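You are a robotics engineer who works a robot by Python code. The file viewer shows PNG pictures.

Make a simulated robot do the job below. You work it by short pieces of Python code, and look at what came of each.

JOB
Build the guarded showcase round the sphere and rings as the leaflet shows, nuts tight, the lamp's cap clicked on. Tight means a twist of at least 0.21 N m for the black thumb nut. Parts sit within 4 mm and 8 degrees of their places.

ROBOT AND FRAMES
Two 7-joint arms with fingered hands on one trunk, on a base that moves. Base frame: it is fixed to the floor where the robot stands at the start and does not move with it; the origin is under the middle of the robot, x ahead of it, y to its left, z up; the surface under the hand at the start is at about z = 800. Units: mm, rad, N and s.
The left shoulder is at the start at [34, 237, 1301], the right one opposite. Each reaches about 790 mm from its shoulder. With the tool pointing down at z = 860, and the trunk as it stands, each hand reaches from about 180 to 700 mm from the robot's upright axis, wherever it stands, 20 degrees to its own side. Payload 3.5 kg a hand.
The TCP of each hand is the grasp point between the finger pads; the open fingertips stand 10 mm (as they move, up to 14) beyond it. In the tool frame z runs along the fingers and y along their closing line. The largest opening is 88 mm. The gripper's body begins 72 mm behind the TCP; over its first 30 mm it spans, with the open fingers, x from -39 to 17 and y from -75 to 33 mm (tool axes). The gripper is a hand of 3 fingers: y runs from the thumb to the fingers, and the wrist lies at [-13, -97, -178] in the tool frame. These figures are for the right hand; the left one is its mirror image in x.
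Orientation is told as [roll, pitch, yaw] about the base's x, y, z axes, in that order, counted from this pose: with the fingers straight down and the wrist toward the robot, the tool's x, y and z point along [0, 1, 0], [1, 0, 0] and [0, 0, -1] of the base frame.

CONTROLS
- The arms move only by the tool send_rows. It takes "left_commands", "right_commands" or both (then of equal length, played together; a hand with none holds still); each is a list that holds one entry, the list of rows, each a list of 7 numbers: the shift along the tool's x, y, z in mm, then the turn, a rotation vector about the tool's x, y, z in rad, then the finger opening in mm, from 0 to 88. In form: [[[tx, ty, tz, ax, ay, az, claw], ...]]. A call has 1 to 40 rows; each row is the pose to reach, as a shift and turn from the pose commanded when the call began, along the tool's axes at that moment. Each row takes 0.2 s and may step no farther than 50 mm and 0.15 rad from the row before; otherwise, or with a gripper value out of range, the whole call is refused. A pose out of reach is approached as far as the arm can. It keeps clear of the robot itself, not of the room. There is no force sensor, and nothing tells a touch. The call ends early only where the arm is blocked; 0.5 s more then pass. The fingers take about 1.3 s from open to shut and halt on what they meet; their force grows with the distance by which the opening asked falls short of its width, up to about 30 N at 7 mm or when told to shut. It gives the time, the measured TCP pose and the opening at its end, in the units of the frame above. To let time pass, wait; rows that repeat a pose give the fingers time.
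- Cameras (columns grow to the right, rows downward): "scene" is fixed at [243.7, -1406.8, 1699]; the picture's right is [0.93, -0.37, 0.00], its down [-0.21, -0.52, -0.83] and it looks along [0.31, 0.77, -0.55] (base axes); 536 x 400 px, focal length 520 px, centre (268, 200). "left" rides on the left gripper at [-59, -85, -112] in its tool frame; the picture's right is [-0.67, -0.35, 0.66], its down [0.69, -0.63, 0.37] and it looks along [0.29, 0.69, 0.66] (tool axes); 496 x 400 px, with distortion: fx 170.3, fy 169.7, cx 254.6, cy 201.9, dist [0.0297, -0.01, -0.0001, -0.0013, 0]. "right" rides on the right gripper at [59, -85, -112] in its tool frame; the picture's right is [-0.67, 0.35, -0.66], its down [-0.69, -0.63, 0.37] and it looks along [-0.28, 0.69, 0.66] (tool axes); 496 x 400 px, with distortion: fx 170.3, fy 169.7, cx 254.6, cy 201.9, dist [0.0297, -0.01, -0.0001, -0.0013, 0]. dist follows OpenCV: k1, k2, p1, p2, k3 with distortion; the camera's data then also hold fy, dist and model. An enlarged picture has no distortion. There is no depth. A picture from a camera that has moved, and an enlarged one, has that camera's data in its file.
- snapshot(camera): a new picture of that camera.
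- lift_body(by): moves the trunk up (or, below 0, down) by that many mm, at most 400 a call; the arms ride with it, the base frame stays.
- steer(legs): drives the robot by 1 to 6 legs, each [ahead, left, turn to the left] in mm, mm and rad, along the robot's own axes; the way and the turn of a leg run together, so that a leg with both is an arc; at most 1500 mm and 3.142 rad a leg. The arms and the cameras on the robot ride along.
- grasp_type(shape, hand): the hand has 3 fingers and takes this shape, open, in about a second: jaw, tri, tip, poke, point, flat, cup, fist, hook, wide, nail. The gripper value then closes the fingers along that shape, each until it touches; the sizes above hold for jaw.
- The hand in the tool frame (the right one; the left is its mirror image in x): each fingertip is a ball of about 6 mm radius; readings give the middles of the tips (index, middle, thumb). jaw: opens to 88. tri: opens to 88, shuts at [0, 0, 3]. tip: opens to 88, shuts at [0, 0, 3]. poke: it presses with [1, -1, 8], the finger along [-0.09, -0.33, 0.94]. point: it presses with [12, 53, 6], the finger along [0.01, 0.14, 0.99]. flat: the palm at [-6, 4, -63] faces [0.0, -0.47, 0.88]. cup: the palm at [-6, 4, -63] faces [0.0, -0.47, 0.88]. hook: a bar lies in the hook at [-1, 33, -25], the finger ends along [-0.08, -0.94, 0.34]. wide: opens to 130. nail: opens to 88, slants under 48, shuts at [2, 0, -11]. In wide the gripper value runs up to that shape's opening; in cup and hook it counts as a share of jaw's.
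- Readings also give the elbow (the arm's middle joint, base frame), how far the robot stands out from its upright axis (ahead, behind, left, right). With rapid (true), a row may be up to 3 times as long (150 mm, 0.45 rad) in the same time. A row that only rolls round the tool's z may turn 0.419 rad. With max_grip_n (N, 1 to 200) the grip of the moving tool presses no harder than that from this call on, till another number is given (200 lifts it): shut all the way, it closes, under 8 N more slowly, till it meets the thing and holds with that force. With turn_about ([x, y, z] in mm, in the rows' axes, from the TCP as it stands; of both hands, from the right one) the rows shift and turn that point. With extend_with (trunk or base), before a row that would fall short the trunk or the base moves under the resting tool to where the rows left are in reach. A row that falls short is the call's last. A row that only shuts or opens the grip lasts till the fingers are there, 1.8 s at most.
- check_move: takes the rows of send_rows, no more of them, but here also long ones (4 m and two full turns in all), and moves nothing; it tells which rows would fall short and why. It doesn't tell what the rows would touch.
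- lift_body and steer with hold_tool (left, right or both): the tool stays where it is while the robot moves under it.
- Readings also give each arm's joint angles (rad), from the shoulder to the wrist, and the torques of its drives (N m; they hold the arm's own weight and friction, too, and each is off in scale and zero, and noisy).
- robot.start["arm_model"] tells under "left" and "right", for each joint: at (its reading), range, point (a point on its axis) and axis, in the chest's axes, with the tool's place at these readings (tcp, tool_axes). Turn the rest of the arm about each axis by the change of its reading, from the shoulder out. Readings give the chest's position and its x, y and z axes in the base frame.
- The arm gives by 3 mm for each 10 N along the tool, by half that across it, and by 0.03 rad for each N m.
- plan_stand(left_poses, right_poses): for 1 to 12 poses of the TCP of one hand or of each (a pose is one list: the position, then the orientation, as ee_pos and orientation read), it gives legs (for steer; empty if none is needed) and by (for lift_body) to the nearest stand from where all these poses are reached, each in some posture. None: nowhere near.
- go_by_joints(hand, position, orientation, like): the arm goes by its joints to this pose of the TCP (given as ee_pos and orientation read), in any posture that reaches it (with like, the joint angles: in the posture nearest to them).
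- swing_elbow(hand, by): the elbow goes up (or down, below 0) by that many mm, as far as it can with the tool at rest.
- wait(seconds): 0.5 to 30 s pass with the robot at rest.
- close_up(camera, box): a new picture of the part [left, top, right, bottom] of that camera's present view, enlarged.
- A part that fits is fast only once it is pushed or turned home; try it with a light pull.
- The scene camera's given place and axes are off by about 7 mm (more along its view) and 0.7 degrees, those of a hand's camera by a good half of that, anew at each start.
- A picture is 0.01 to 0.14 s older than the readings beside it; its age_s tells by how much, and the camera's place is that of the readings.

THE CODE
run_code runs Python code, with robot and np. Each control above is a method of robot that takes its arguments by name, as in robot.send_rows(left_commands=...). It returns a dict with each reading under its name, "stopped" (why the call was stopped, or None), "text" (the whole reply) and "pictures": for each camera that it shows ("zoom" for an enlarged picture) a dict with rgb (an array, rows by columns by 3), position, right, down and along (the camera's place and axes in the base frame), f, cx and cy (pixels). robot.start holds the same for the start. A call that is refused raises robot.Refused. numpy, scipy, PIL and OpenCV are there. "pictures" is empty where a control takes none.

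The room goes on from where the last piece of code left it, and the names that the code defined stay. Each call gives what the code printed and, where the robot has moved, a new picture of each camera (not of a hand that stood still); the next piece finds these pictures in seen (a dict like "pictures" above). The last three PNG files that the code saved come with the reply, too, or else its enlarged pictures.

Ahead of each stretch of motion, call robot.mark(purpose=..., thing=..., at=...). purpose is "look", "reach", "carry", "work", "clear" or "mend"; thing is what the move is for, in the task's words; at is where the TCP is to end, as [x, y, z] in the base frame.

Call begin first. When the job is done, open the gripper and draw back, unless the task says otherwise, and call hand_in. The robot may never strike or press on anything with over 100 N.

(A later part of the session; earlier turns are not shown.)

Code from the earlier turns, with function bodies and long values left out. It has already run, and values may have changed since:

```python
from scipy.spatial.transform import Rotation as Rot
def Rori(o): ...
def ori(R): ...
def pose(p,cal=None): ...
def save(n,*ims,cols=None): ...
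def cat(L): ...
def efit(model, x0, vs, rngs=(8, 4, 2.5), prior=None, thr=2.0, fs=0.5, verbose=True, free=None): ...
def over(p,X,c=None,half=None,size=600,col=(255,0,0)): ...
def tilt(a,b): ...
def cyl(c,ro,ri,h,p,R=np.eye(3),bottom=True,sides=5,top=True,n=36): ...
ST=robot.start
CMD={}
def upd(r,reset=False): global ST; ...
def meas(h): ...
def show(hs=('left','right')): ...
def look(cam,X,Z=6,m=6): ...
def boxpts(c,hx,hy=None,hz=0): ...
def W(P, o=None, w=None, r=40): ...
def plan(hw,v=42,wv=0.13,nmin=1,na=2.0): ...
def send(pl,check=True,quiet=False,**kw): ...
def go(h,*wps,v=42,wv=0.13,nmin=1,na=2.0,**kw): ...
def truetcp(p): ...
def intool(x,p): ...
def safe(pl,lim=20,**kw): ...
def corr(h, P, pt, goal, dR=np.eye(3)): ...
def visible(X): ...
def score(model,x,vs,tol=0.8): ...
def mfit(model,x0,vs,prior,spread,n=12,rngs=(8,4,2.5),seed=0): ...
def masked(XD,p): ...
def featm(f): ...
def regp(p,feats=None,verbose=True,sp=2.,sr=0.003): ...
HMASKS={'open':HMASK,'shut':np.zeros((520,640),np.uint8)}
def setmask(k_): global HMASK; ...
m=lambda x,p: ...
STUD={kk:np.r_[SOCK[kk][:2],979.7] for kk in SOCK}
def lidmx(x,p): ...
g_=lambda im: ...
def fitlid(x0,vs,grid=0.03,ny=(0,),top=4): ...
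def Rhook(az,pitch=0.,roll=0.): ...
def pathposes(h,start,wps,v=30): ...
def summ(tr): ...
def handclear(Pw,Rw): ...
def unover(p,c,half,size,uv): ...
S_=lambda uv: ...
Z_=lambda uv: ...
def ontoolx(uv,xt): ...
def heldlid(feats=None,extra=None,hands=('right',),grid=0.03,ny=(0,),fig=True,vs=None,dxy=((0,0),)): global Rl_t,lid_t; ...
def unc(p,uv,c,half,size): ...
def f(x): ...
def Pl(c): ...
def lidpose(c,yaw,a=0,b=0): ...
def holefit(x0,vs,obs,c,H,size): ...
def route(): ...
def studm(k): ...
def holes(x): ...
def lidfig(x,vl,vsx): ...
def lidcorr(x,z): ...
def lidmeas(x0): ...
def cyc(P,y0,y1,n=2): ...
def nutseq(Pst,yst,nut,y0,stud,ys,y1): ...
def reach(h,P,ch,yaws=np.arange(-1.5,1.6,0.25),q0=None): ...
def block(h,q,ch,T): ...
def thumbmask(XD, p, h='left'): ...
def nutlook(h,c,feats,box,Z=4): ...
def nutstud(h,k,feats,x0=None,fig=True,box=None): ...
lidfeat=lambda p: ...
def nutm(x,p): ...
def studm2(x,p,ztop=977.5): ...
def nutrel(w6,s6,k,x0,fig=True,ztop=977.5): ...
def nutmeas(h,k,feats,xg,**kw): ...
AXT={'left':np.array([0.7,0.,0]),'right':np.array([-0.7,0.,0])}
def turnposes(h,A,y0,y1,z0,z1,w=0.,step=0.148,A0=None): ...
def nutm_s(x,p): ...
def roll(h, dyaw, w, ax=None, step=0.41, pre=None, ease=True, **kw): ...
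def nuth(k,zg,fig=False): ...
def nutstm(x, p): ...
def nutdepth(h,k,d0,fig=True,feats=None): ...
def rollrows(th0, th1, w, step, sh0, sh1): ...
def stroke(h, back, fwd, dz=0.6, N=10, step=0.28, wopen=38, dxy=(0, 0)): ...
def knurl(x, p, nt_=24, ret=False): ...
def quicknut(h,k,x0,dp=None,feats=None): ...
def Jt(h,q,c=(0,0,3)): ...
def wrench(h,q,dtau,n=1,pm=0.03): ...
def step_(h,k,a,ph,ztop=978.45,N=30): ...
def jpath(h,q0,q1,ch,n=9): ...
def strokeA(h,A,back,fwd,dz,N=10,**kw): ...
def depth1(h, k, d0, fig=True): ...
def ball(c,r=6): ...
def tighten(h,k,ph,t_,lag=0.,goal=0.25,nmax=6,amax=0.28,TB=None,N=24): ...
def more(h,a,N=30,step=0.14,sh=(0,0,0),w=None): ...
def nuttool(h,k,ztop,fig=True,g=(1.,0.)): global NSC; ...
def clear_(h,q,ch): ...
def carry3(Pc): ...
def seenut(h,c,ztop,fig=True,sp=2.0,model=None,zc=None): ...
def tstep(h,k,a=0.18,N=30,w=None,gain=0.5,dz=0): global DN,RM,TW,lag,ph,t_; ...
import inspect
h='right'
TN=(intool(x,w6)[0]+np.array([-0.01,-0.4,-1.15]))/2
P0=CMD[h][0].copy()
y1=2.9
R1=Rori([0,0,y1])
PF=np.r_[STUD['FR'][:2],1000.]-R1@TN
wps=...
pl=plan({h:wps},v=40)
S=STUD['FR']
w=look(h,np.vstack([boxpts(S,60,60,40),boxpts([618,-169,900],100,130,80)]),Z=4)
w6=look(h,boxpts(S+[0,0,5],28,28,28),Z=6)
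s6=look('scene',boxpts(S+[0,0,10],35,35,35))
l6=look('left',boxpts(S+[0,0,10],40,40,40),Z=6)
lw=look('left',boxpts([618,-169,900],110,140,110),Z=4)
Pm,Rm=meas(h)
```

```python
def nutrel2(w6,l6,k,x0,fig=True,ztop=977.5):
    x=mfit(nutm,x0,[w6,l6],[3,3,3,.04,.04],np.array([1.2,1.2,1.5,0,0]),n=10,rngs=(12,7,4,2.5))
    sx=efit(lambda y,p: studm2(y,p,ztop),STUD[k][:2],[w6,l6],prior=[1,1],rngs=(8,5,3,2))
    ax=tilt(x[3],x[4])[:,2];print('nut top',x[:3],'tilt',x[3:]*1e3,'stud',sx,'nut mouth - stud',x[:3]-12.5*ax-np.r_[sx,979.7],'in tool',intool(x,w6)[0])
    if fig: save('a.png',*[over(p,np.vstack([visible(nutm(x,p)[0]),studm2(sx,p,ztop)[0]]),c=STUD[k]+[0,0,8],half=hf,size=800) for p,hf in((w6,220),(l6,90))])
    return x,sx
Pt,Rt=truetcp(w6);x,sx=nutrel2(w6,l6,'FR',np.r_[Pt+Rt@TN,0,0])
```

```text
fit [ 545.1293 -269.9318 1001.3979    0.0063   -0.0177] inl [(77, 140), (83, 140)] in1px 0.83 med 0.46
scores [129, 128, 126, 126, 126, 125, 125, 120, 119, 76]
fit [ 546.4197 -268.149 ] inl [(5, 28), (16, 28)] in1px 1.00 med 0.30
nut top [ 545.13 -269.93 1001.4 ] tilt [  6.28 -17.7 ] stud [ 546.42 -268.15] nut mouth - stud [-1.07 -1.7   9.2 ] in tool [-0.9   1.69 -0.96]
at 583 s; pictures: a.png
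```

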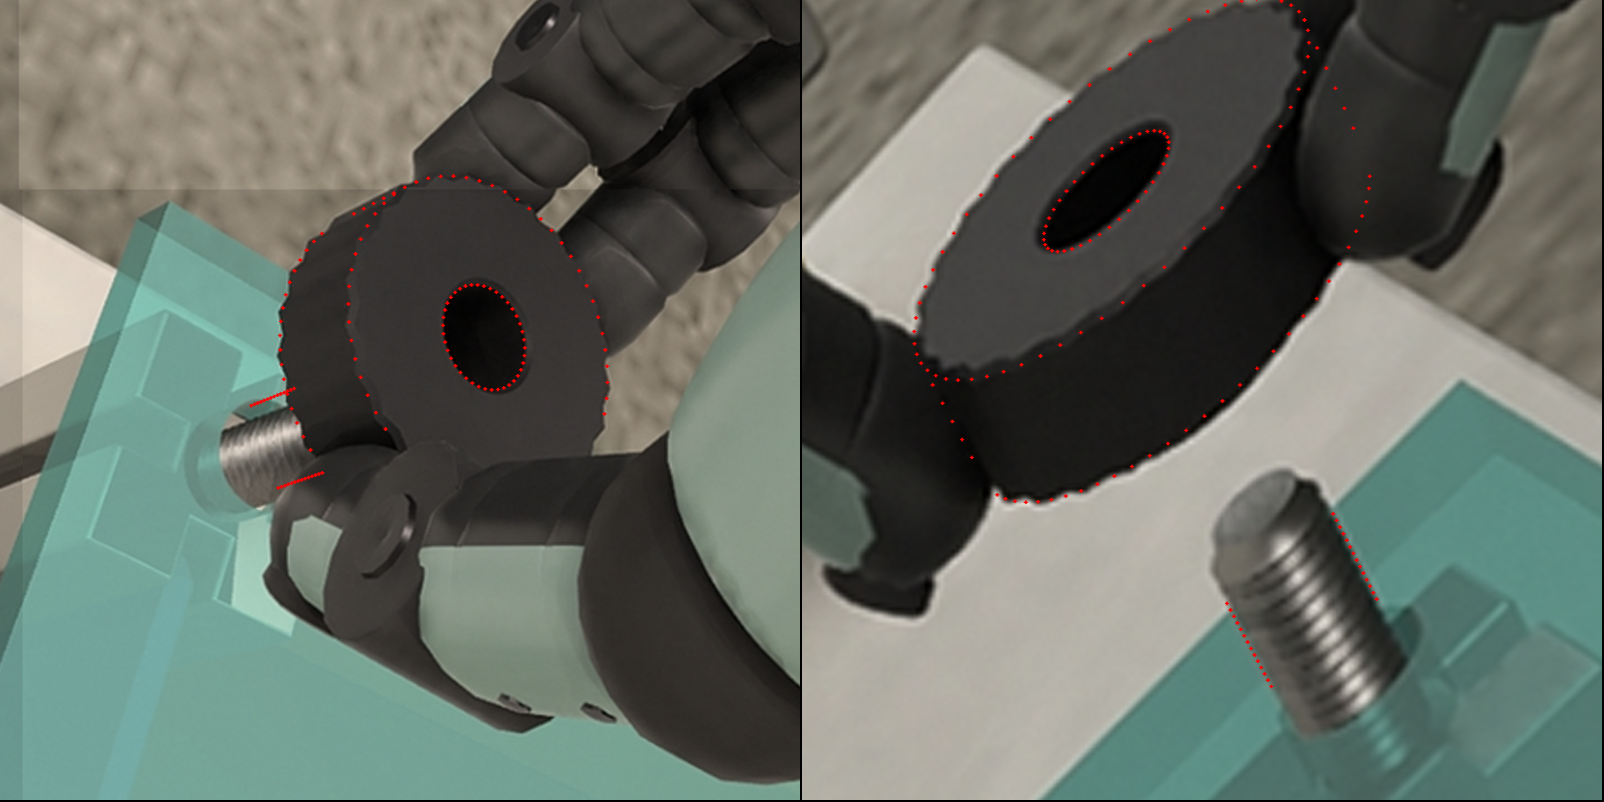

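```python
def latrel(views,x,k='FR',ztop=977.5):
    A=[];b=[];ims=[]
    for p,hf in views:
        o,_=pose(p);d=(STUD[k]-o)[:2];d/=np.linalg.norm(d);n=np.array([-d[1],d[0]]);c=[]
        for s in np.arange(-3,3.1,0.5):
            m=lambda y,p_: studm2(STUD[k][:2]+n*y[0],p_,ztop)
            try: y=efit(m,np.array([s]),[p],prior=[3],rngs=(4,2.5),verbose=False);c.append((score(m,y,[p]),float(y[0])))
            except Exception: pass
        sc,s=max(c);xn=efit(nutm,x,[p],prior=[2,2,0.3,.02,.02],rngs=(5,3,2),verbose=False);mo=xn[:3]-12.5*tilt(xn[3],xn[4])[:,2]
        e=(mo[:2]-STUD[k][:2])@n-s;A.append(n);b.append(e);print(p['cam'],'n',n,'stud %.2f (%d) nut-stud %.2f'%(s,sc,e),xn)
        ims.append(over(p,np.vstack([visible(nutm(xn,p)[0]),studm2(STUD[k][:2]+n*s,p,ztop)[0]]),c=STUD[k]+[0,0,6],half=hf,size=800))
    save('a.png',*ims);e=np.linalg.solve(A,b);print('offset',e);return e
e=latrel([(w6,220),(l6,90)],x)
```

```text
right n [-0.77 -0.64] stud -2.58 (13) nut-stud 4.81 [ 545.58 -270.44 1002.13    0.     -0.02]
left n [ 0.98 -0.22] stud 0.25 (27) nut-stud -0.58 [ 545.15 -269.8  1001.44    0.     -0.02]
offset [-1.81 -5.35]
at 583 s; pictures: a.png
```

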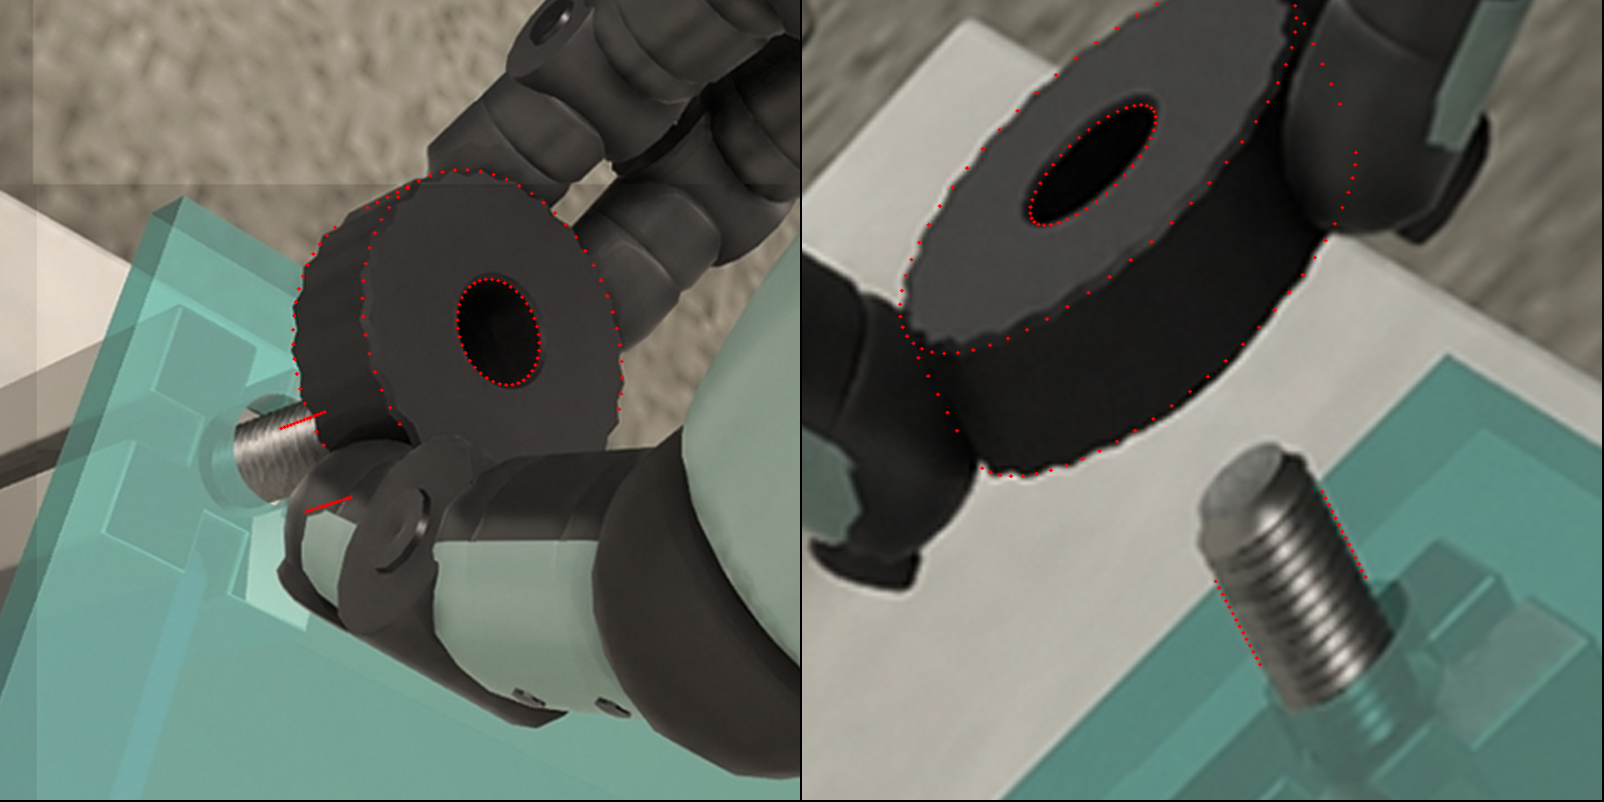

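```python
def nutms(x,p):
    X,D=nutm(x,p)
    if p['cam']=='scene':
        X=X.copy();o,_=pose(p);d=(x[:3]-o);d[2]=0;d/=np.linalg.norm(d);rel=X-x[:3];hid=(rel[:,2]<-1)|((np.linalg.norm(rel[:,:2],axis=1)>8)&(rel@d<3))|(rel@d<-2.5);X[hid]=o+np.array([0,0,1e4])
    return X,D
x2=mfit(nutms,np.r_[x[:3],0,0],[l6,s6],[3,3,3,.02,.02],np.array([1.2,2,1.5,0,0]),n=12,rngs=(8,4,2.5))
print(x2)
# re-register the right view with more features
def studbase(p): return cat([cyl(np.r_[STUD['FR'][:2],972.],3.95,0,6,p,top=False,bottom=True,sides=10)])
nFL=lambda p: masked(cyl(np.r_[STUD['FL'][:2],978.3],13.72,4.35,9.15,p,n=60),p)
setmask('shut');w['dp']=np.zeros(6);regp(w,['plate',lidfeat,'FR','BR',nFL,studbase],sp=3,sr=0.006);w6['dp']=w['dp'].copy()
save('a.png',over(s6,visible(nutms(x2,s6)[0]),c=x2[:3],half=60,size=600),over(l6,visible(nutms(x2,l6)[0]),c=S+[0,0,10],half=90,size=600),over(w6,np.vstack([visible(nutms(x2,w6)[0]),studbase(w6)[0],visible(lidfeat(w6)[0])]),c=S+[0,0,5],half=220,size=700))
```

```text
fit [ 544.8969 -270.4375 1001.0923   -0.0019   -0.0197] inl [(75, 140), (47, 140)] in1px 0.87 med 0.35
scores [106, 106, 104, 100, 98, 98, 98, 97, 93, 93, 91, 67]
[ 544.9  -270.44 1001.09   -0.     -0.02]
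regp right [ 0.92 -1.11  2.25 -7.82  6.73  5.78] inliers 209
at 583 s; pictures: none, as the robot has not moved
```

```python
save('a.png',over(s6,visible(nutms(x2,s6)[0]),c=x2[:3],half=60,size=620),over(l6,visible(nutms(x2,l6)[0]),c=S+[0,0,10],half=90,size=620),over(w6,np.vstack([visible(nutms(x2,w6)[0]),studbase(w6)[0],visible(lidfeat(w6)[0])]),c=S+[0,0,5],half=220,size=620))
x3=mfit(nutms,x2,[l6,s6,w6],[3,3,3,.03,.03],np.array([.6,.6,.6,0,0]),n=6,rngs=(8,4,2.5));print(x3,intool(x3,w6),truetcp(w6)[0],CMD[h][0])
```

```text
fit [ 545.1789 -270.0971 1001.2674   -0.0027   -0.0194] inl [(80, 140), (44, 140), (77, 140)] in1px 0.74 med 0.53
scores [132, 130, 129, 128, 127, 124]
[ 545.18 -270.1  1001.27   -0.     -0.02] (array([-0.7 ,  1.67, -1.15]), array([ 0.01,  0.03, -1.  ])) [ 546.62 -271.19 1000.11] [ 545.61 -267.06  998.39]
at 583 s; pictures: a.png
```

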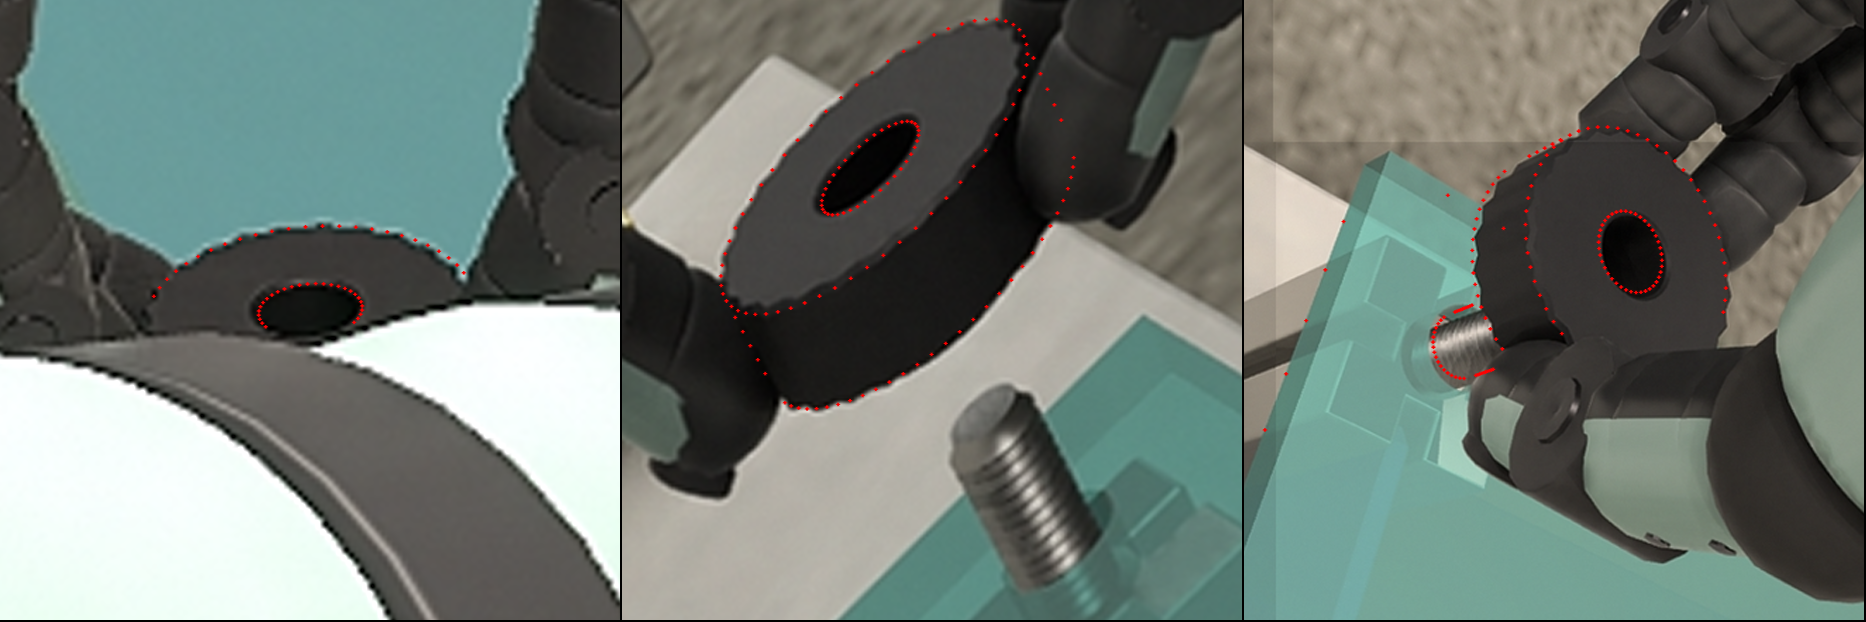

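```python
xm=(x2+x3)/2;ax=tilt(xm[3],xm[4])[:,2];mouth=xm[:3]-12.5*ax;Pt,Rt=truetcp(w6)
dR=Rot.from_rotvec([-xm[3],-xm[4]*0.9,0]).as_matrix()
Pn,Rn=corr(h,Pt,mouth,[546.5,-267.5,980.9],dR);print(Pn,ori(Rn))
go(h,W(Pn,Rn,0),v=6,nmin=2,max_grip_n=6)
def see3(k='FR'):
    S=STUD[k];setmask('shut');w=look(h,np.vstack([boxpts(S,60,60,40),boxpts([618,-169,900],100,130,80)]),Z=4);w['dp']=np.zeros(6);regp(w,['plate',lidfeat,'FR','BR',nFL],sp=3,sr=0.006)
    w6=look(h,boxpts(S+[0,0,5],28,28,28),Z=6);w6['dp']=w['dp'].copy();s6=look('scene',boxpts(S+[0,0,10],35,35,35))
    setmask('open');lw=look('left',boxpts([618,-169,900],110,140,110),Z=4);regp(lw,['plate',lidfeat,'FL','BL']);l6=look('left',boxpts(S+[0,0,10],40,40,40),Z=6);l6['dp']=lw['dp'].copy()
    return w6,s6,l6
w6,s6,l6=see3()
x=mfit(nutm,np.r_[546.5,-267.5,993.4,0,0],[l6,w6],[3,3,3,.03,.03],np.array([1,1.5,1,0,0]),n=10,rngs=(10,6,4,2.5));print(x,intool(x,w6))
save('a.png',over(s6,visible(nutms(x,s6)[0]),c=x[:3],half=60,size=620),over(l6,np.vstack([visible(nutm(x,l6)[0]),studm2(S[:2],l6)[0]]),c=S+[0,0,5],half=80,size=620),over(w6,np.vstack([visible(nutms(x,w6)[0]),studbase(w6)[0],visible(lidfeat(w6)[0])]),c=S+[0,0,5],half=220,size=620))
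```

```text
[ 547.03 -264.29  990.58] [ 0.   -0.02  2.9 ]
3 rows
t 584.3 stopped None base [238.7, -402.0, 0.011] chest [242.3, -397.5, 1191.6]
right [547.6, -266.4, 990.1] [0.003, -0.016, 2.898] w 20.6 | meas-cmd [ 0.57 -2.11 -0.48] [-1.4  -1.34 -1.97] 
   elbow [576.8, -553.1, 1109.0] q [1.374, 0.051, -0.974, 1.34, 2.529, -2.119, -0.614] 
   tau [12.92, 1.77, 5.18, 2.41, 0.35, 0.15, -0.01] tips [[4.2, 16.2, 4.3], [-9.6, 15.1, 2.4], [-0.1, -17.8, 2.9]]
regp right [ 3.46 -1.27  1.38 -6.61 10.    6.84] inliers 149
regp left [-0.24 -0.32 -0.67 -1.39  1.97  3.06] inliers 216
fit [ 548.1315 -266.8856  992.4997    0.0212   -0.0201] inl [(84, 140), (54, 140)] in1px 0.82 med 0.57
scores [95, 94, 93, 93, 90, 90, 87, 65, 56, 29]
[ 548.13 -266.89  992.5     0.02   -0.02] (array([-1.62,  1.75, -0.8 ]), array([ 0.04,  0.04, -1.  ]))
at 584 s; pictures: scene, right, a.png
```

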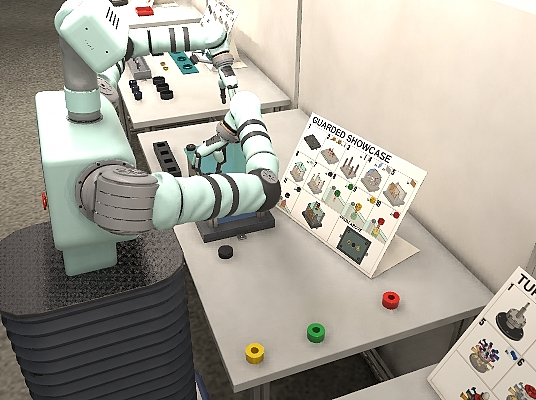

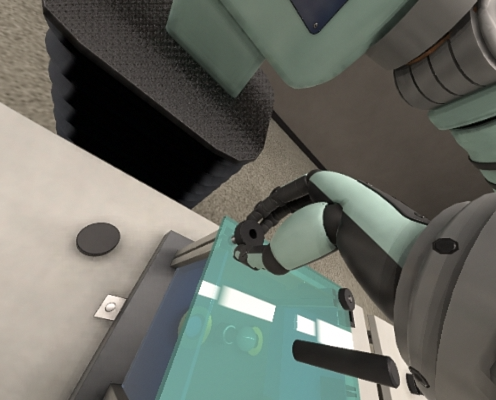

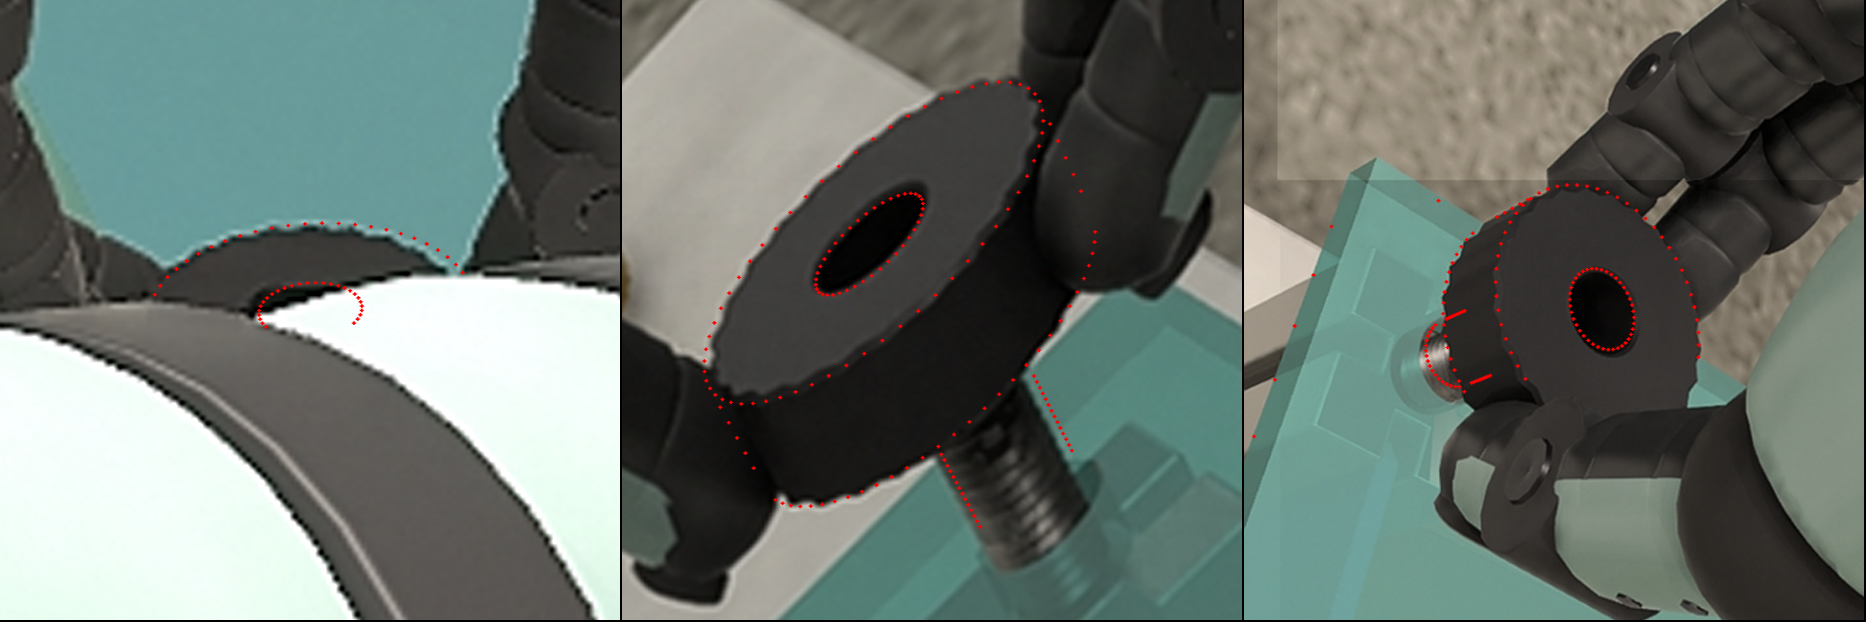

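```python
def nutms2(x,p):
    X,D=nutms(x,p)
    if p['cam']=='scene':
        X=X.copy();o,_=pose(p);rel=X-x[:3];X[np.linalg.norm(rel[:,:2],axis=1)<8]=o+np.array([0,0,1e4])
    return X,D
for V in([l6,s6],[l6,s6,w6],[l6]):
    y=mfit(nutms2,x,V,[3,3,3,.03,.03],np.array([.6,.8,.6,0,0]),n=8,rngs=(6,4,2.5));print(y[:3],y[3:]*1e3,'mouth',y[:3]-12.5*tilt(y[3],y[4])[:,2])
print(efit(lambda y,p: studm2(y,p,975),STUD['FR'][:2],[l6],prior=[1,.1],rngs=(8,5,3,2)))
```

```text
fit [ 547.7585 -267.0926  992.3779    0.0251   -0.    ] inl [(81, 140), (20, 140)] in1px 0.81 med 0.35
scores [87, 86, 85, 83, 82, 80, 79, 77]
[ 547.76 -267.09  992.38] [25.15 -0.  ] mouth [ 547.76 -266.78  979.88]
fit [ 548.5447 -266.7462  992.4995    0.0178    0.0134] inl [(74, 140), (20, 140), (75, 140)] in1px 0.76 med 0.44
scores [117, 116, 116, 110, 107, 103, 101, 101]
[ 548.54 -266.75  992.5 ] [17.81 13.42] mouth [ 548.38 -266.52  980.  ]
fit [ 547.7453 -267.4377  992.1975    0.022    -0.0079] inl [(78, 140)] in1px 0.85 med 0.36
scores [69, 67, 66, 66, 66, 64, 63, 57]
[ 547.75 -267.44  992.2 ] [21.97 -7.94] mouth [ 547.84 -267.16  979.7 ]
fit [ 546.8389 -267.4925] inl [(24, 28)] in1px 1.00 med 0.42
[ 546.84 -267.49]
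at 584 s; pictures: none, as the robot has not moved
```

```python
Pt,Rt=truetcp(w6);mouth=np.array([547.9,-266.9,979.9]);dR=Rot.from_rotvec([-0.012,0,0]).as_matrix()
Pn,Rn=corr(h,Pt,mouth,[546.9,-267.4,979.6],dR);T0=np.array(ST['right_joint torques'])
send({h:[(Pn,Rn,0.),(Pn+[0,0,-3],Rn,0.),(Pn+[0,0,-7],Rn,0.),(Pn+[0,0,-10.3],Rn,0.)]},max_grip_n=6)
print(wrench(h,ST['right_joint angles'],np.array(ST['right_joint torques'])-T0)[0],CMD[h][0])
w6,s6,l6=see3()
x=mfit(nutm,np.r_[546.5,-267.5,982.3,0,0],[l6,w6],[3,3,3,.03,.03],np.array([1,1.5,1,0,0]),n=10,rngs=(10,6,4,2.5));print(x,intool(x,w6))
save('a.png',over(l6,np.vstack([visible(nutm(x,l6)[0]),studm2(S[:2],l6)[0]]),c=S+[0,0,0],half=80,size=700),over(w6,np.vstack([visible(nutms(x,w6)[0]),visible(lidfeat(w6)[0])]),c=S+[0,0,0],half=200,size=700))
```

```text
4 rows
t 585.6 stopped None base [238.7, -402.0, 0.011] chest [242.6, -397.1, 1191.6]
right [546.7, -265.4, 980.3] [0.016, -0.018, 2.896] w 20.5 | meas-cmd [ 0.67 -0.75  0.3 ] [-1.53  3.71 -3.75] 
   elbow [576.7, -552.3, 1104.8] q [1.356, 0.045, -0.986, 1.335, 2.513, -2.117, -0.623] 
   tau [12.68, 1.58, 4.96, 2.74, 0.43, 0.22, -0.02] tips [[5.0, 16.5, 4.0], [-9.6, 15.1, 2.4], [-1.0, -18.1, 1.8]]
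[ 0.01  0.79  0.52  0.   -0.   -0.02] [ 546.03 -264.65  980.  ]
regp right [  2.5   -0.53  -2.94  12.09 -10.06  20.25] inliers 165
regp left [ 0.43 -0.18 -0.83 -1.46  2.75  0.46] inliers 235
fit [ 545.8728 -269.6378  980.9734   -0.0071   -0.0062] inl [(87, 140), (12, 140)] in1px 0.78 med 0.42
scores [77, 72, 71, 69, 66, 66, 65, 63, 57, 48]
[ 545.87 -269.64  980.97   -0.01   -0.01] (array([ 4.15,  2.03, -3.37]), array([-0.  ,  0.02, -1.  ]))
at 586 s; pictures: scene, right, a.png
```

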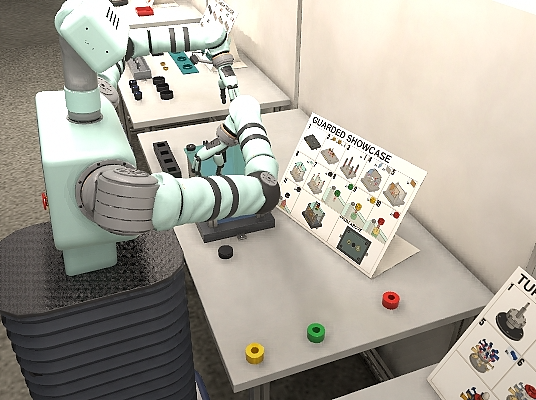

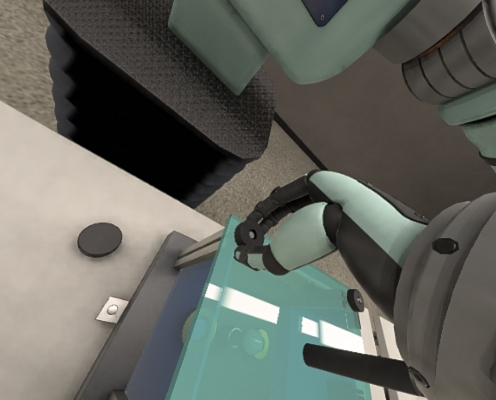

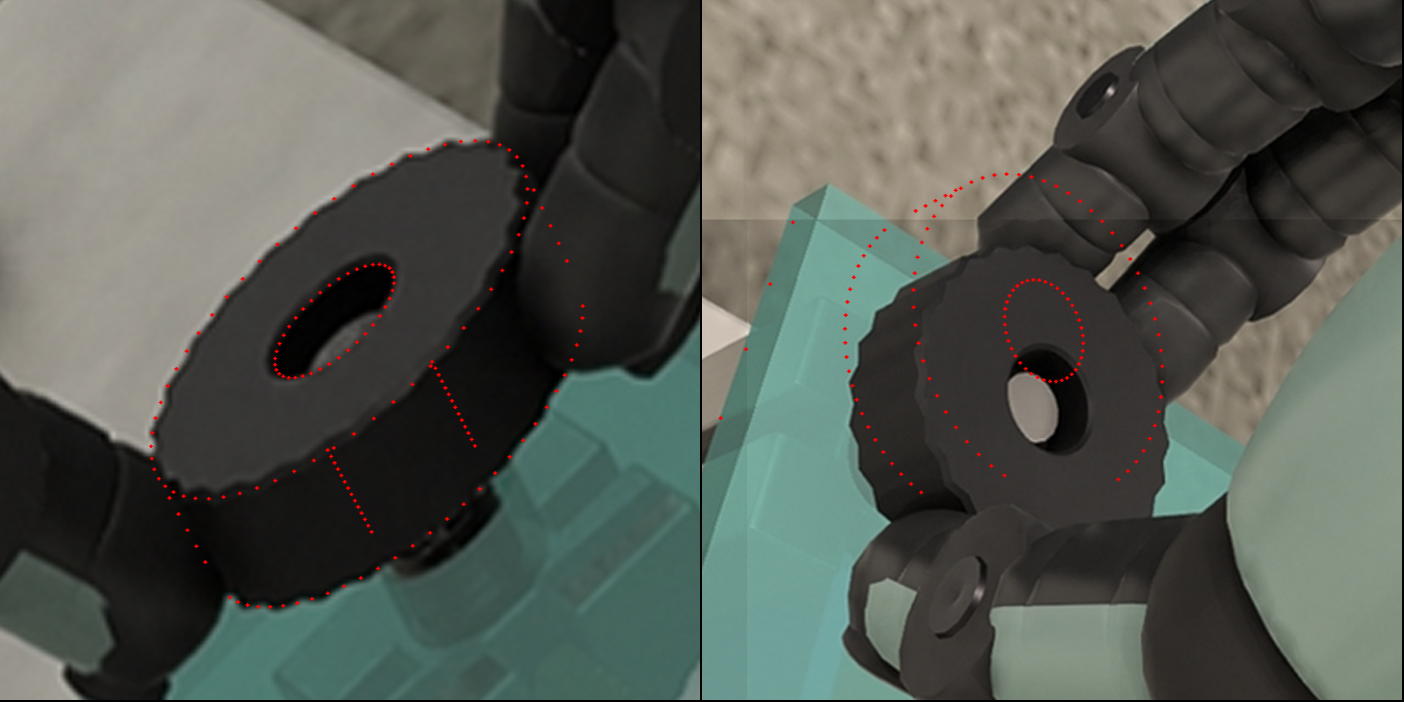

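```python
t_,ph,x,w6=nuttool(h,'FR',982.2);xf=efit(nutm,x,[w6],prior=[4,4,4,0,0],rngs=(3,2),verbose=False);print('free',intool(xf,w6)[0])
xf=efit(nutm,x,[w6],prior=[4,4,4,.05,.05],rngs=(3,2),verbose=False);print('free+tilt',intool(xf,w6),xf)
d,t_,ph=depth1(h,'FR',2.4)
yl=mfit(nutstm,np.r_[546.5,-267.5,982.2,0,0,2.4],[l6],[3,0.1,3,.03,.03,1],np.array([.5,0,1,0,0,.5]),n=8,rngs=(8,4,2.5));print(yl)
```

```text
nut in tool [ 0.24 -2.05 -2.17] score 56 knurl [ -0.1   0.2 372. ] tip radii [19.2 19.8 16.1]
free [ 0.05 -1.78 -1.81]
free+tilt (array([ 0.06, -1.8 , -1.82]), array([ 0.02,  0.03, -1.  ])) [ 548.47 -265.88  982.09    0.     -0.01]
nut in tool [ 0.17 -1.99 -2.07] score 55 knurl [ -0.1    0.19 369.  ] tip radii [19.1 19.7 16.1]
   depth 2.42 [(59, 1.46), (58, 2.0), (69, 2.42), (69, 2.43), (68, 2.46)]
fit [ 546.3495 -267.5119  982.0808   -0.0027   -0.0076    2.3976] inl [(99, 170)] in1px 0.83 med 0.30
scores [76, 75, 75, 74, 64, 59, 53, 42]
[ 546.35 -267.51  982.08   -0.     -0.01    2.4 ]
at 586 s; pictures: a.png
```

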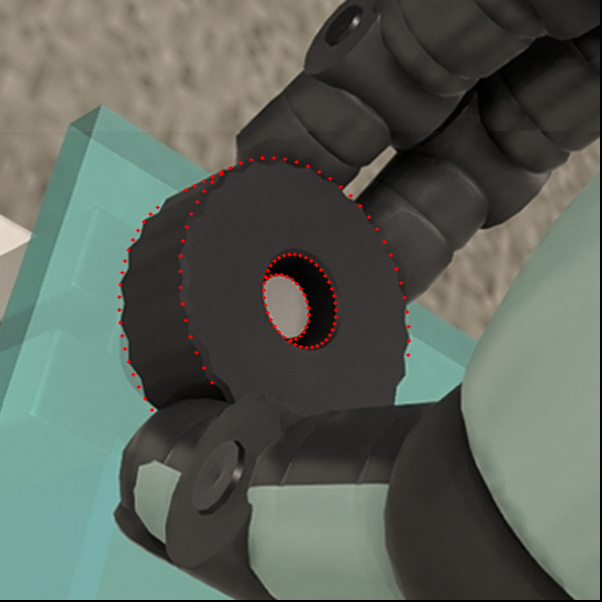

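```python
robot.mark(purpose='work',thing='thumb nut',at=[546,-267,977])
P0,R0,_=CMD[h];A=(P0+R0@np.array([0.1,-1.5,-1.9]))[:2];R1=Rori([0,0,2.9]);P1=np.r_[A,979.7]-R1@AXT[h];print(A,P1)
send({h:[(P1,R1,0.)]},quiet=True,max_grip_n=8)
roll(h,-2.5,0,step=0.28);show((h,));TOT=2.5
d,t_,ph=depth1(h,'FR',1.9)
```

```text
[ 547.5  -265.09] [ 547.86 -264.87  979.7 ]
t 588.7 stopped None base [238.7, -402.0, 0.011] chest [242.9, -398.7, 1190.8]
right [548.0, -267.2, 980.2] [0.004, 0.002, 0.394] w 19.7 | meas-cmd [ 0.66 -1.72  0.5 ] [ 2.92  3.39 -6.  ] 
   elbow [578.2, -574.3, 1101.9] q [1.356, 0.129, -1.223, 2.04, 1.482, -2.32, 2.4] 
   tau [10.68, 0.25, 5.15, 1.57, -0.08, -0.21, -0.03] tips [[6.2, 15.8, 4.1], [-8.4, 14.8, 3.0], [0.9, -18.0, 3.3]]
nut in tool [ 1.51 -1.69 -1.79] score 54 knurl [  0.02   0.17 343.  ] tip radii [18.1 19.2 16.3]
   depth 1.98 [(62, 1.27), (61, 1.5), (67, 1.98), (67, 1.98), (65, 2.04)]
at 589 s; pictures: scene, right, a.png
```

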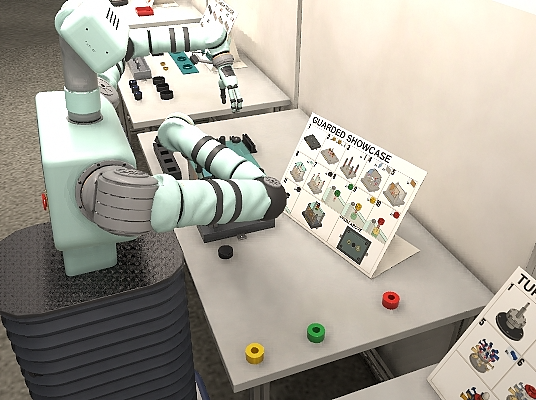

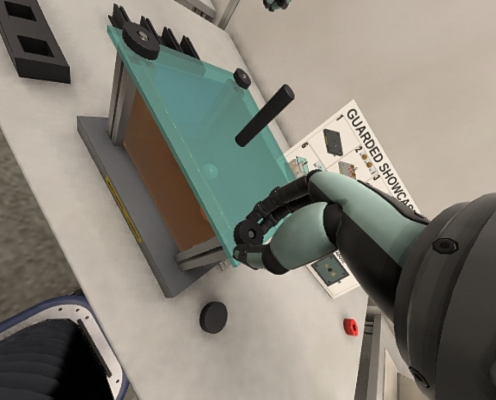

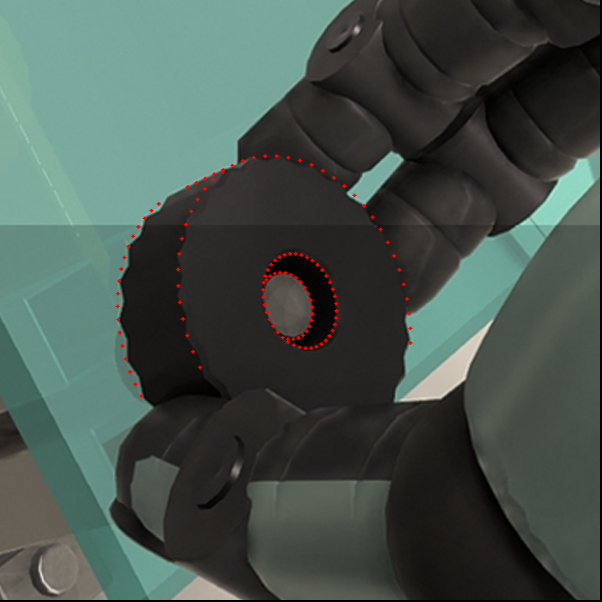

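```python
A=np.array([546.8,-265.1])
for i in range(2):
    strokeA(h,A,2.5,2.5,dz=0.4,N=10);d0=d;d,t_,ph=depth1(h,'FR',d-0.5);TOT+=2.5
    if abs(d-(d0-0.5))>0.25 or abs(t_[0])>3: break
```

```text
t 595.0 stopped None base [238.7, -402.0, 0.011] chest [242.2, -397.7, 1193.8]
right [548.0, -266.8, 980.3] [0.004, 0.005, 0.397] w 21.8 | meas-cmd [ 1.36 -1.31  1.  ] [ 1.75  6.16 -3.01] 
   elbow [584.3, -578.0, 1117.2] q [1.403, 0.147, -1.253, 2.037, 1.478, -2.253, 2.395] 
   tau [12.1, 1.34, 6.52, 1.18, -0.76, -0.69, 0.0] tips [[5.6, 16.7, 2.9], [-9.6, 15.0, 2.8], [0.6, -17.9, 1.2]]
nut in tool [ 0.09  0.56 -1.69] score 46 knurl [  0.03   0.19 392.  ] tip radii [17.1 17.4 18.5]
   depth 1.53 [(58, 1.2), (60, 1.22), (60, 1.51), (61, 1.53), (59, 1.52)]
t 601.9 stopped None base [238.7, -402.0, 0.011] chest [242.6, -397.8, 1193.6]
right [546.9, -267.8, 978.9] [0.005, 0.0, 0.4] w 19.7 | meas-cmd [ 0.26 -2.31 -0.  ] [4.61 1.95 0.  ] 
   elbow [587.9, -575.8, 1121.9] q [1.422, 0.154, -1.269, 2.046, 1.475, -2.231, 2.405] 
   tau [10.68, 1.0, 5.23, 1.54, -0.08, -0.04, 0.0] tips [[5.3, 16.8, 4.2], [-9.6, 15.0, 2.8], [-0.4, -18.1, 3.0]]
nut in tool [ 1.36 -1.21 -1.82] score 49 knurl [ -0.04   0.15 384.  ] tip radii [18.4 19.6 17. ]
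   depth 0.99 [(61, 0.72), (62, 0.75), (62, 0.97), (63, 0.99), (63, 0.99)]
at 602 s; pictures: scene, a.png
```

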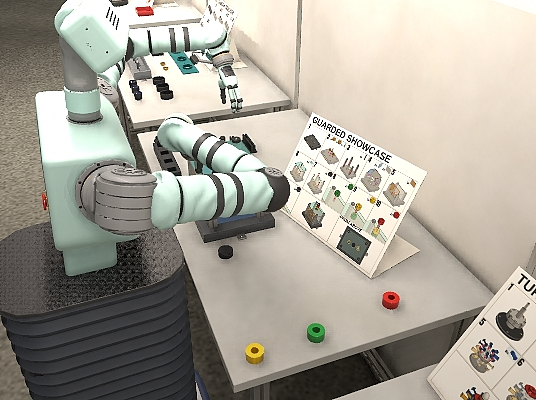

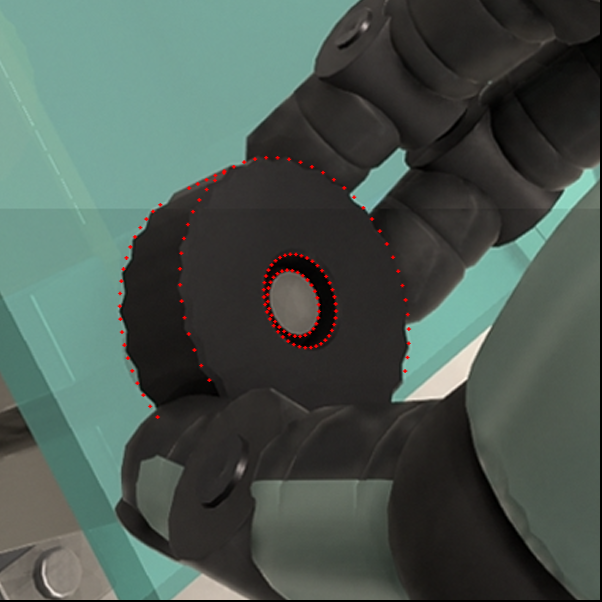

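```python
for i in range(4):
    strokeA(h,A,2.5,2.5,dz=0.45,N=10);d0=d;d,t_,ph=depth1(h,'FR',d-0.5);TOT+=2.5
    if abs(d-(d0-0.5))>0.3 or abs(t_[0])>3 or NSC[0]<30: break
print(TOT,CMD[h][0])
```

```text
t 608.2 stopped None base [238.7, -402.0, 0.011] chest [242.9, -396.4, 1191.0]
right [547.4, -266.3, 978.0] [0.007, -0.002, 0.401] w 18.7 | meas-cmd [ 0.76 -0.81 -0.45] [7.23 0.89 1.01] 
   elbow [590.0, -575.8, 1129.7] q [1.456, 0.164, -1.29, 2.044, 1.473, -2.189, 2.405] 
   tau [11.38, 1.2, 5.7, 1.49, -0.08, -0.36, -0.06] tips [[4.7, 16.0, 3.7], [-9.6, 15.0, 2.8], [-0.4, -18.1, 3.0]]
nut in tool [-0.39 -0.02 -1.83] score 57 knurl [  0.01   0.17 390.  ] tip radii [16.8 17.6 18.1]
   depth 0.47 [(70, 0.27), (71, 0.28), (71, 0.5), (73, 0.47), (71, 0.52)]
t 614.6 stopped None base [238.7, -402.0, 0.011] chest [240.9, -397.2, 1191.9]
right [548.4, -266.9, 978.0] [0.008, -0.002, 0.401] w 19.1 | meas-cmd [ 1.76 -1.41  0.  ] [8.15 1.28 1.01] 
   elbow [589.7, -573.3, 1142.1] q [1.478, 0.171, -1.312, 2.044, 1.463, -2.15, 2.409] 
   tau [11.6, 0.67, 6.28, 1.41, -0.46, -0.09, 0.11] tips [[4.8, 16.6, 3.1], [-9.1, 14.6, 2.8], [-0.7, -16.7, 3.2]]
nut in tool [ 0.06 -1.47 -1.67] score 57 knurl [ -0.04   0.18 371.  ] tip radii [18.7 18.5 15.3]
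   depth 0.01 [(69, -0.18), (68, -0.12), (70, 0.04), (73, 0.01), (71, 0.03)]
t 620.8 stopped None base [238.7, -402.0, 0.011] chest [243.1, -398.2, 1190.0]
right [548.1, -267.1, 977.7] [0.005, 0.0, 0.403] w 19.7 | meas-cmd [ 1.46 -1.61  0.15] [4.6  1.95 3.  ] 
   elbow [593.1, -575.1, 1147.4] q [1.517, 0.18, -1.33, 2.047, 1.473, -2.119, 2.417] 
   tau [12.29, 1.21, 6.84, 1.02, -0.83, -0.29, 0.15] tips [[4.7, 18.4, 2.2], [-9.1, 14.6, 2.8], [-0.7, -16.7, 3.2]]
nut in tool [ 0.9  -1.   -1.62] score 53 knurl [ -0.12   0.17 392.  ] tip radii [19.8 18.5 15.8]
   depth -0.46 [(65, -0.61), (68, -0.46), (68, -0.46), (68, -0.45), (65, -0.42)]
t 627.1 stopped None base [238.7, -402.0, 0.011] chest [241.6, -396.5, 1191.2]
right [547.1, -266.9, 977.0] [0.002, -0.002, 0.398] w 19.1 | meas-cmd [ 0.46 -1.41 -0.1 ] [ 2.62 -1.07 -2.  ] 
   elbow [591.1, -573.6, 1157.6] q [1.545, 0.183, -1.354, 2.042, 1.471, -2.087, 2.431] 
   tau [11.49, 2.25, 5.64, 1.08, 0.02, -0.51, -0.05] tips [[4.8, 15.0, 2.6], [-10.3, 15.4, 2.3], [-0.1, -14.2, 2.3]]
nut in tool [-1.42  0.39 -1.66] score 37 knurl [ -0.11   0.17 349.  ] tip radii [15.9 17.4 14.6]
   depth -1.20 [(53, -1.2), (52, -1.17), (53, -1.19), (53, -1.19), (52, -0.99)]
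17.5 [ 546.64 -265.49  977.1 ]
at 627 s; pictures: scene, a.png
```

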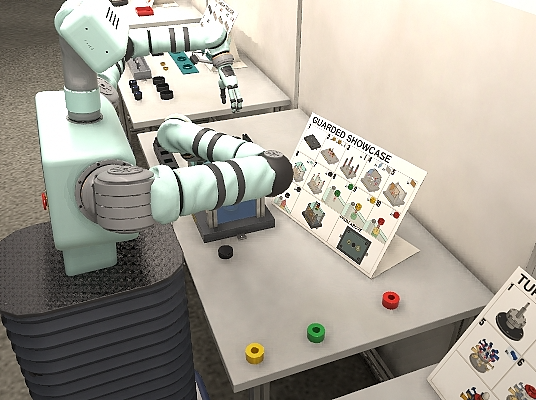

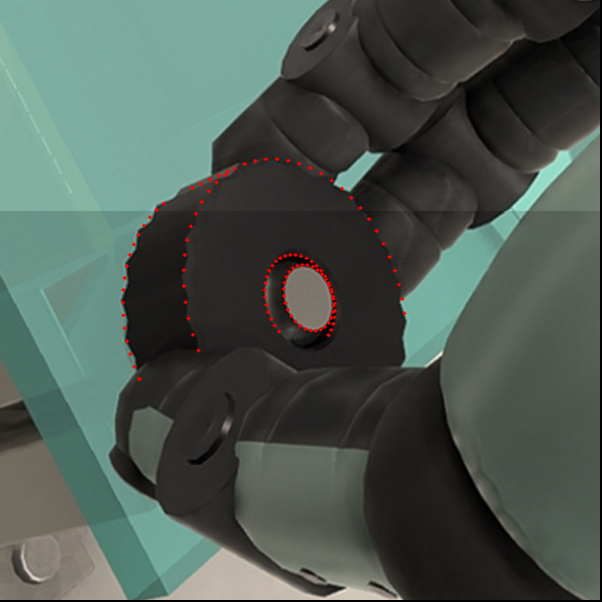

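```python
strokeA(h,A,1.9,1.9,dz=0.0,N=11);d,t_,ph=depth1(h,'FR',-1.4);TOT+=1.9;TL=np.array(ST['right_joint torques']);qL=ST['right_joint angles']
if NSC[0]>30 and abs(t_[0])<3.5:
    strokeA(h,A,2.2,0,dz=0.0,N=11);t_,ph,x,w6=nuttool(h,'FR',978.3);xf=efit(nutm,x,[w6],prior=[4,4,4,0,0],rngs=(3,2),verbose=False);print('free',intool(xf,w6)[0])
```

```text
t 632.8 stopped None base [238.7, -402.0, 0.011] chest [241.9, -396.9, 1191.0]
right [547.4, -267.7, 977.4] [0.006, -0.001, 0.398] w 20.3 | meas-cmd [ 0.76 -2.21  0.3 ] [ 5.92  1.41 -2.  ] 
   elbow [598.2, -573.4, 1166.2] q [1.576, 0.195, -1.374, 2.047, 1.466, -2.042, 2.428] 
   tau [11.05, 2.14, 6.35, 1.71, -0.18, -0.03, 0.0] tips [[5.7, 14.9, 3.4], [-10.1, 13.7, 3.1], [-0.6, -19.1, 2.2]]
nut in tool [ 0.08 -2.12 -1.14] score 49 knurl [  0.02   0.16 370.  ] tip radii [17.9 18.8 17. ]
   depth -1.16 [(61, -1.19), (62, -1.16), (62, -1.16), (62, -1.16), (61, -1.14)]
t 636.5 stopped None base [238.7, -402.0, 0.011] chest [242.4, -397.6, 1192.5]
right [548.1, -265.6, 976.9] [-0.001, -0.005, 2.595] w 37.0 | meas-cmd [ 0.89 -0.6  -0.2 ] [ 3.44  3.76 -5.  ] 
   elbow [592.3, -590.7, 1125.2] q [1.405, 0.199, -1.121, 1.497, 2.354, -1.676, -0.59] 
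   tau [12.91, 1.52, 5.84, 1.46, 0.31, 0.12, -0.03] tips [[4.9, 25.0, 4.6], [-10.0, 25.7, 2.3], [-0.8, -26.1, 2.5]]
nut in tool [ 1.24  0.06 -1.24] score 60 knurl [  0.03   0.17 594.  ] tip radii [25.2 28.  26.2]
free [ 1.22  0.09 -1.21]
at 636 s; pictures: scene, right, a.png
```

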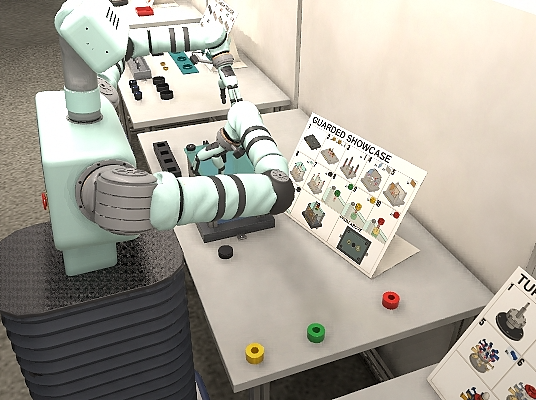

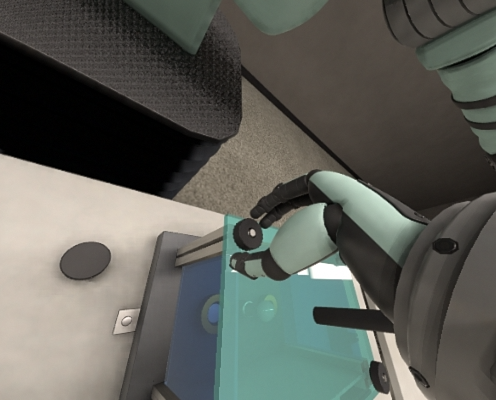

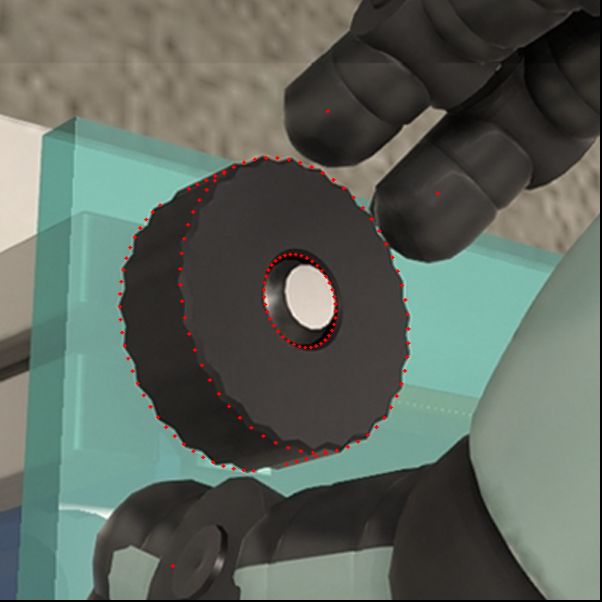

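```python
TB=np.array(ST['right_joint torques']);P0,R0,_=CMD[h];sh=np.array([0.9,0.2,0])
r=robot.send_rows(right_commands=[[[*map(float,sh),0,0,0,34.],[*map(float,sh),0,0,0,0.]]],max_grip_n=13);upd(r);CMD[h]=[P0+R0@sh,R0,0.];show((h,))
t_,ph,x,w6=nuttool(h,'FR',978.3,fig=False);lag=0;PICS=[];LOGT=[];TB=(TB+np.array(ST['right_joint torques']))/2;TN_=0
if NSC[0]>30 and abs(t_[0]-AXT[h][0])<2.5 and abs(t_[1])<3:
    for N in (14,16,18,19):
        ok=tstep(h,'FR',a=0.18,N=N,gain=0.5);TN_+=DN;LOGT.append((ST['right_joint angles'],ST['right_joint torques']))
        if not ok: break
print(TN_)
```

```text
t 637.8 stopped None base [238.7, -402.0, 0.011] chest [242.0, -397.4, 1192.5]
right [547.0, -265.6, 977.2] [-0.001, -0.005, 2.595] w 24.0 | meas-cmd [0.42 0.07 0.1 ] [ 3.44  3.76 -5.  ] 
   elbow [591.3, -590.5, 1124.6] q [1.405, 0.201, -1.121, 1.503, 2.354, -1.674, -0.588] 
   tau [13.19, 2.67, 5.7, 1.37, 0.09, -0.1, 0.0] tips [[5.2, 17.3, 3.0], [-9.2, 12.6, 4.6], [-0.8, -22.0, 1.8]]
nut in tool [-0.8  -1.85 -1.19] score 48 knurl [  0.03   0.17 423.  ] tip radii [20.1 16.7 20.2]
yaw 2.419 defl -1 w 20.4 tau [13.24, 1.98, 5.41, 1.23, 0.18, -0.05, -0.01] tips [[4.7, 14.7, 2.7], [-9.0, 12.4, 3.0], [-0.9, -18.7, 1.7]] None
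nut in tool [ 0.33 -1.97 -1.24] score 45 knurl [ -0.05   0.18 406.  ] tip radii [17.2 17.1 16.8]
   step 0.18 nut 0.080 lag 0.100 r 17.0 wrench [ 0.16 -0.02  0.6   0.    0.    0.  ]
yaw 2.238 defl -2 w 18.3 tau [12.21, 2.98, 5.28, 1.87, 0.22, -0.11, 0.05] tips [[5.8, 15.2, 4.3], [-9.7, 12.9, 2.9], [0.0, -17.8, 2.0]] None
nut in tool [-0.31 -2.43 -1.09] score 45 knurl [  0.03   0.18 360.  ] tip radii [18.7 18.  15.4]
   step 0.18 nut 0.181 lag 0.099 r 16.8 wrench [ 1.09 -0.58  0.81 -0.   -0.    0.06]
yaw 2.061 defl 1 w 17.8 tau [12.93, 2.91, 6.22, 1.74, 0.26, 0.1, 0.02] tips [[5.8, 15.2, 4.3], [-9.7, 12.9, 2.9], [-1.1, -18.5, 1.7]] None
nut in tool [ 0.22  1.91 -1.21] score 52 knurl [ -0.13   0.19 444.  ] tip radii [14.4 14.8 20.5]
   step 0.18 nut 0.158 lag 0.121 r 17.5 wrench [ 0.25 -0.58 -1.46 -0.   -0.    0.04]
yaw 1.875 defl -5 w 17.7 tau [12.38, 2.42, 5.14, 2.24, 0.4, 0.07, 0.09] tips [[6.9, 15.2, 3.6], [-9.7, 12.9, 2.9], [-0.8, -16.3, 2.5]] None
nut in tool [-0.66  1.73 -1.3 ] score 44 knurl [  0.     0.15 386.  ] tip radii [15.4 14.4 18. ]
   step 0.18 nut 0.129 lag 0.172 r 16.5 wrench [ 1.46  0.01  0.77 -0.   -0.    0.08]
0.5475350216890119
at 641 s; pictures: scene, right, a.png
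```

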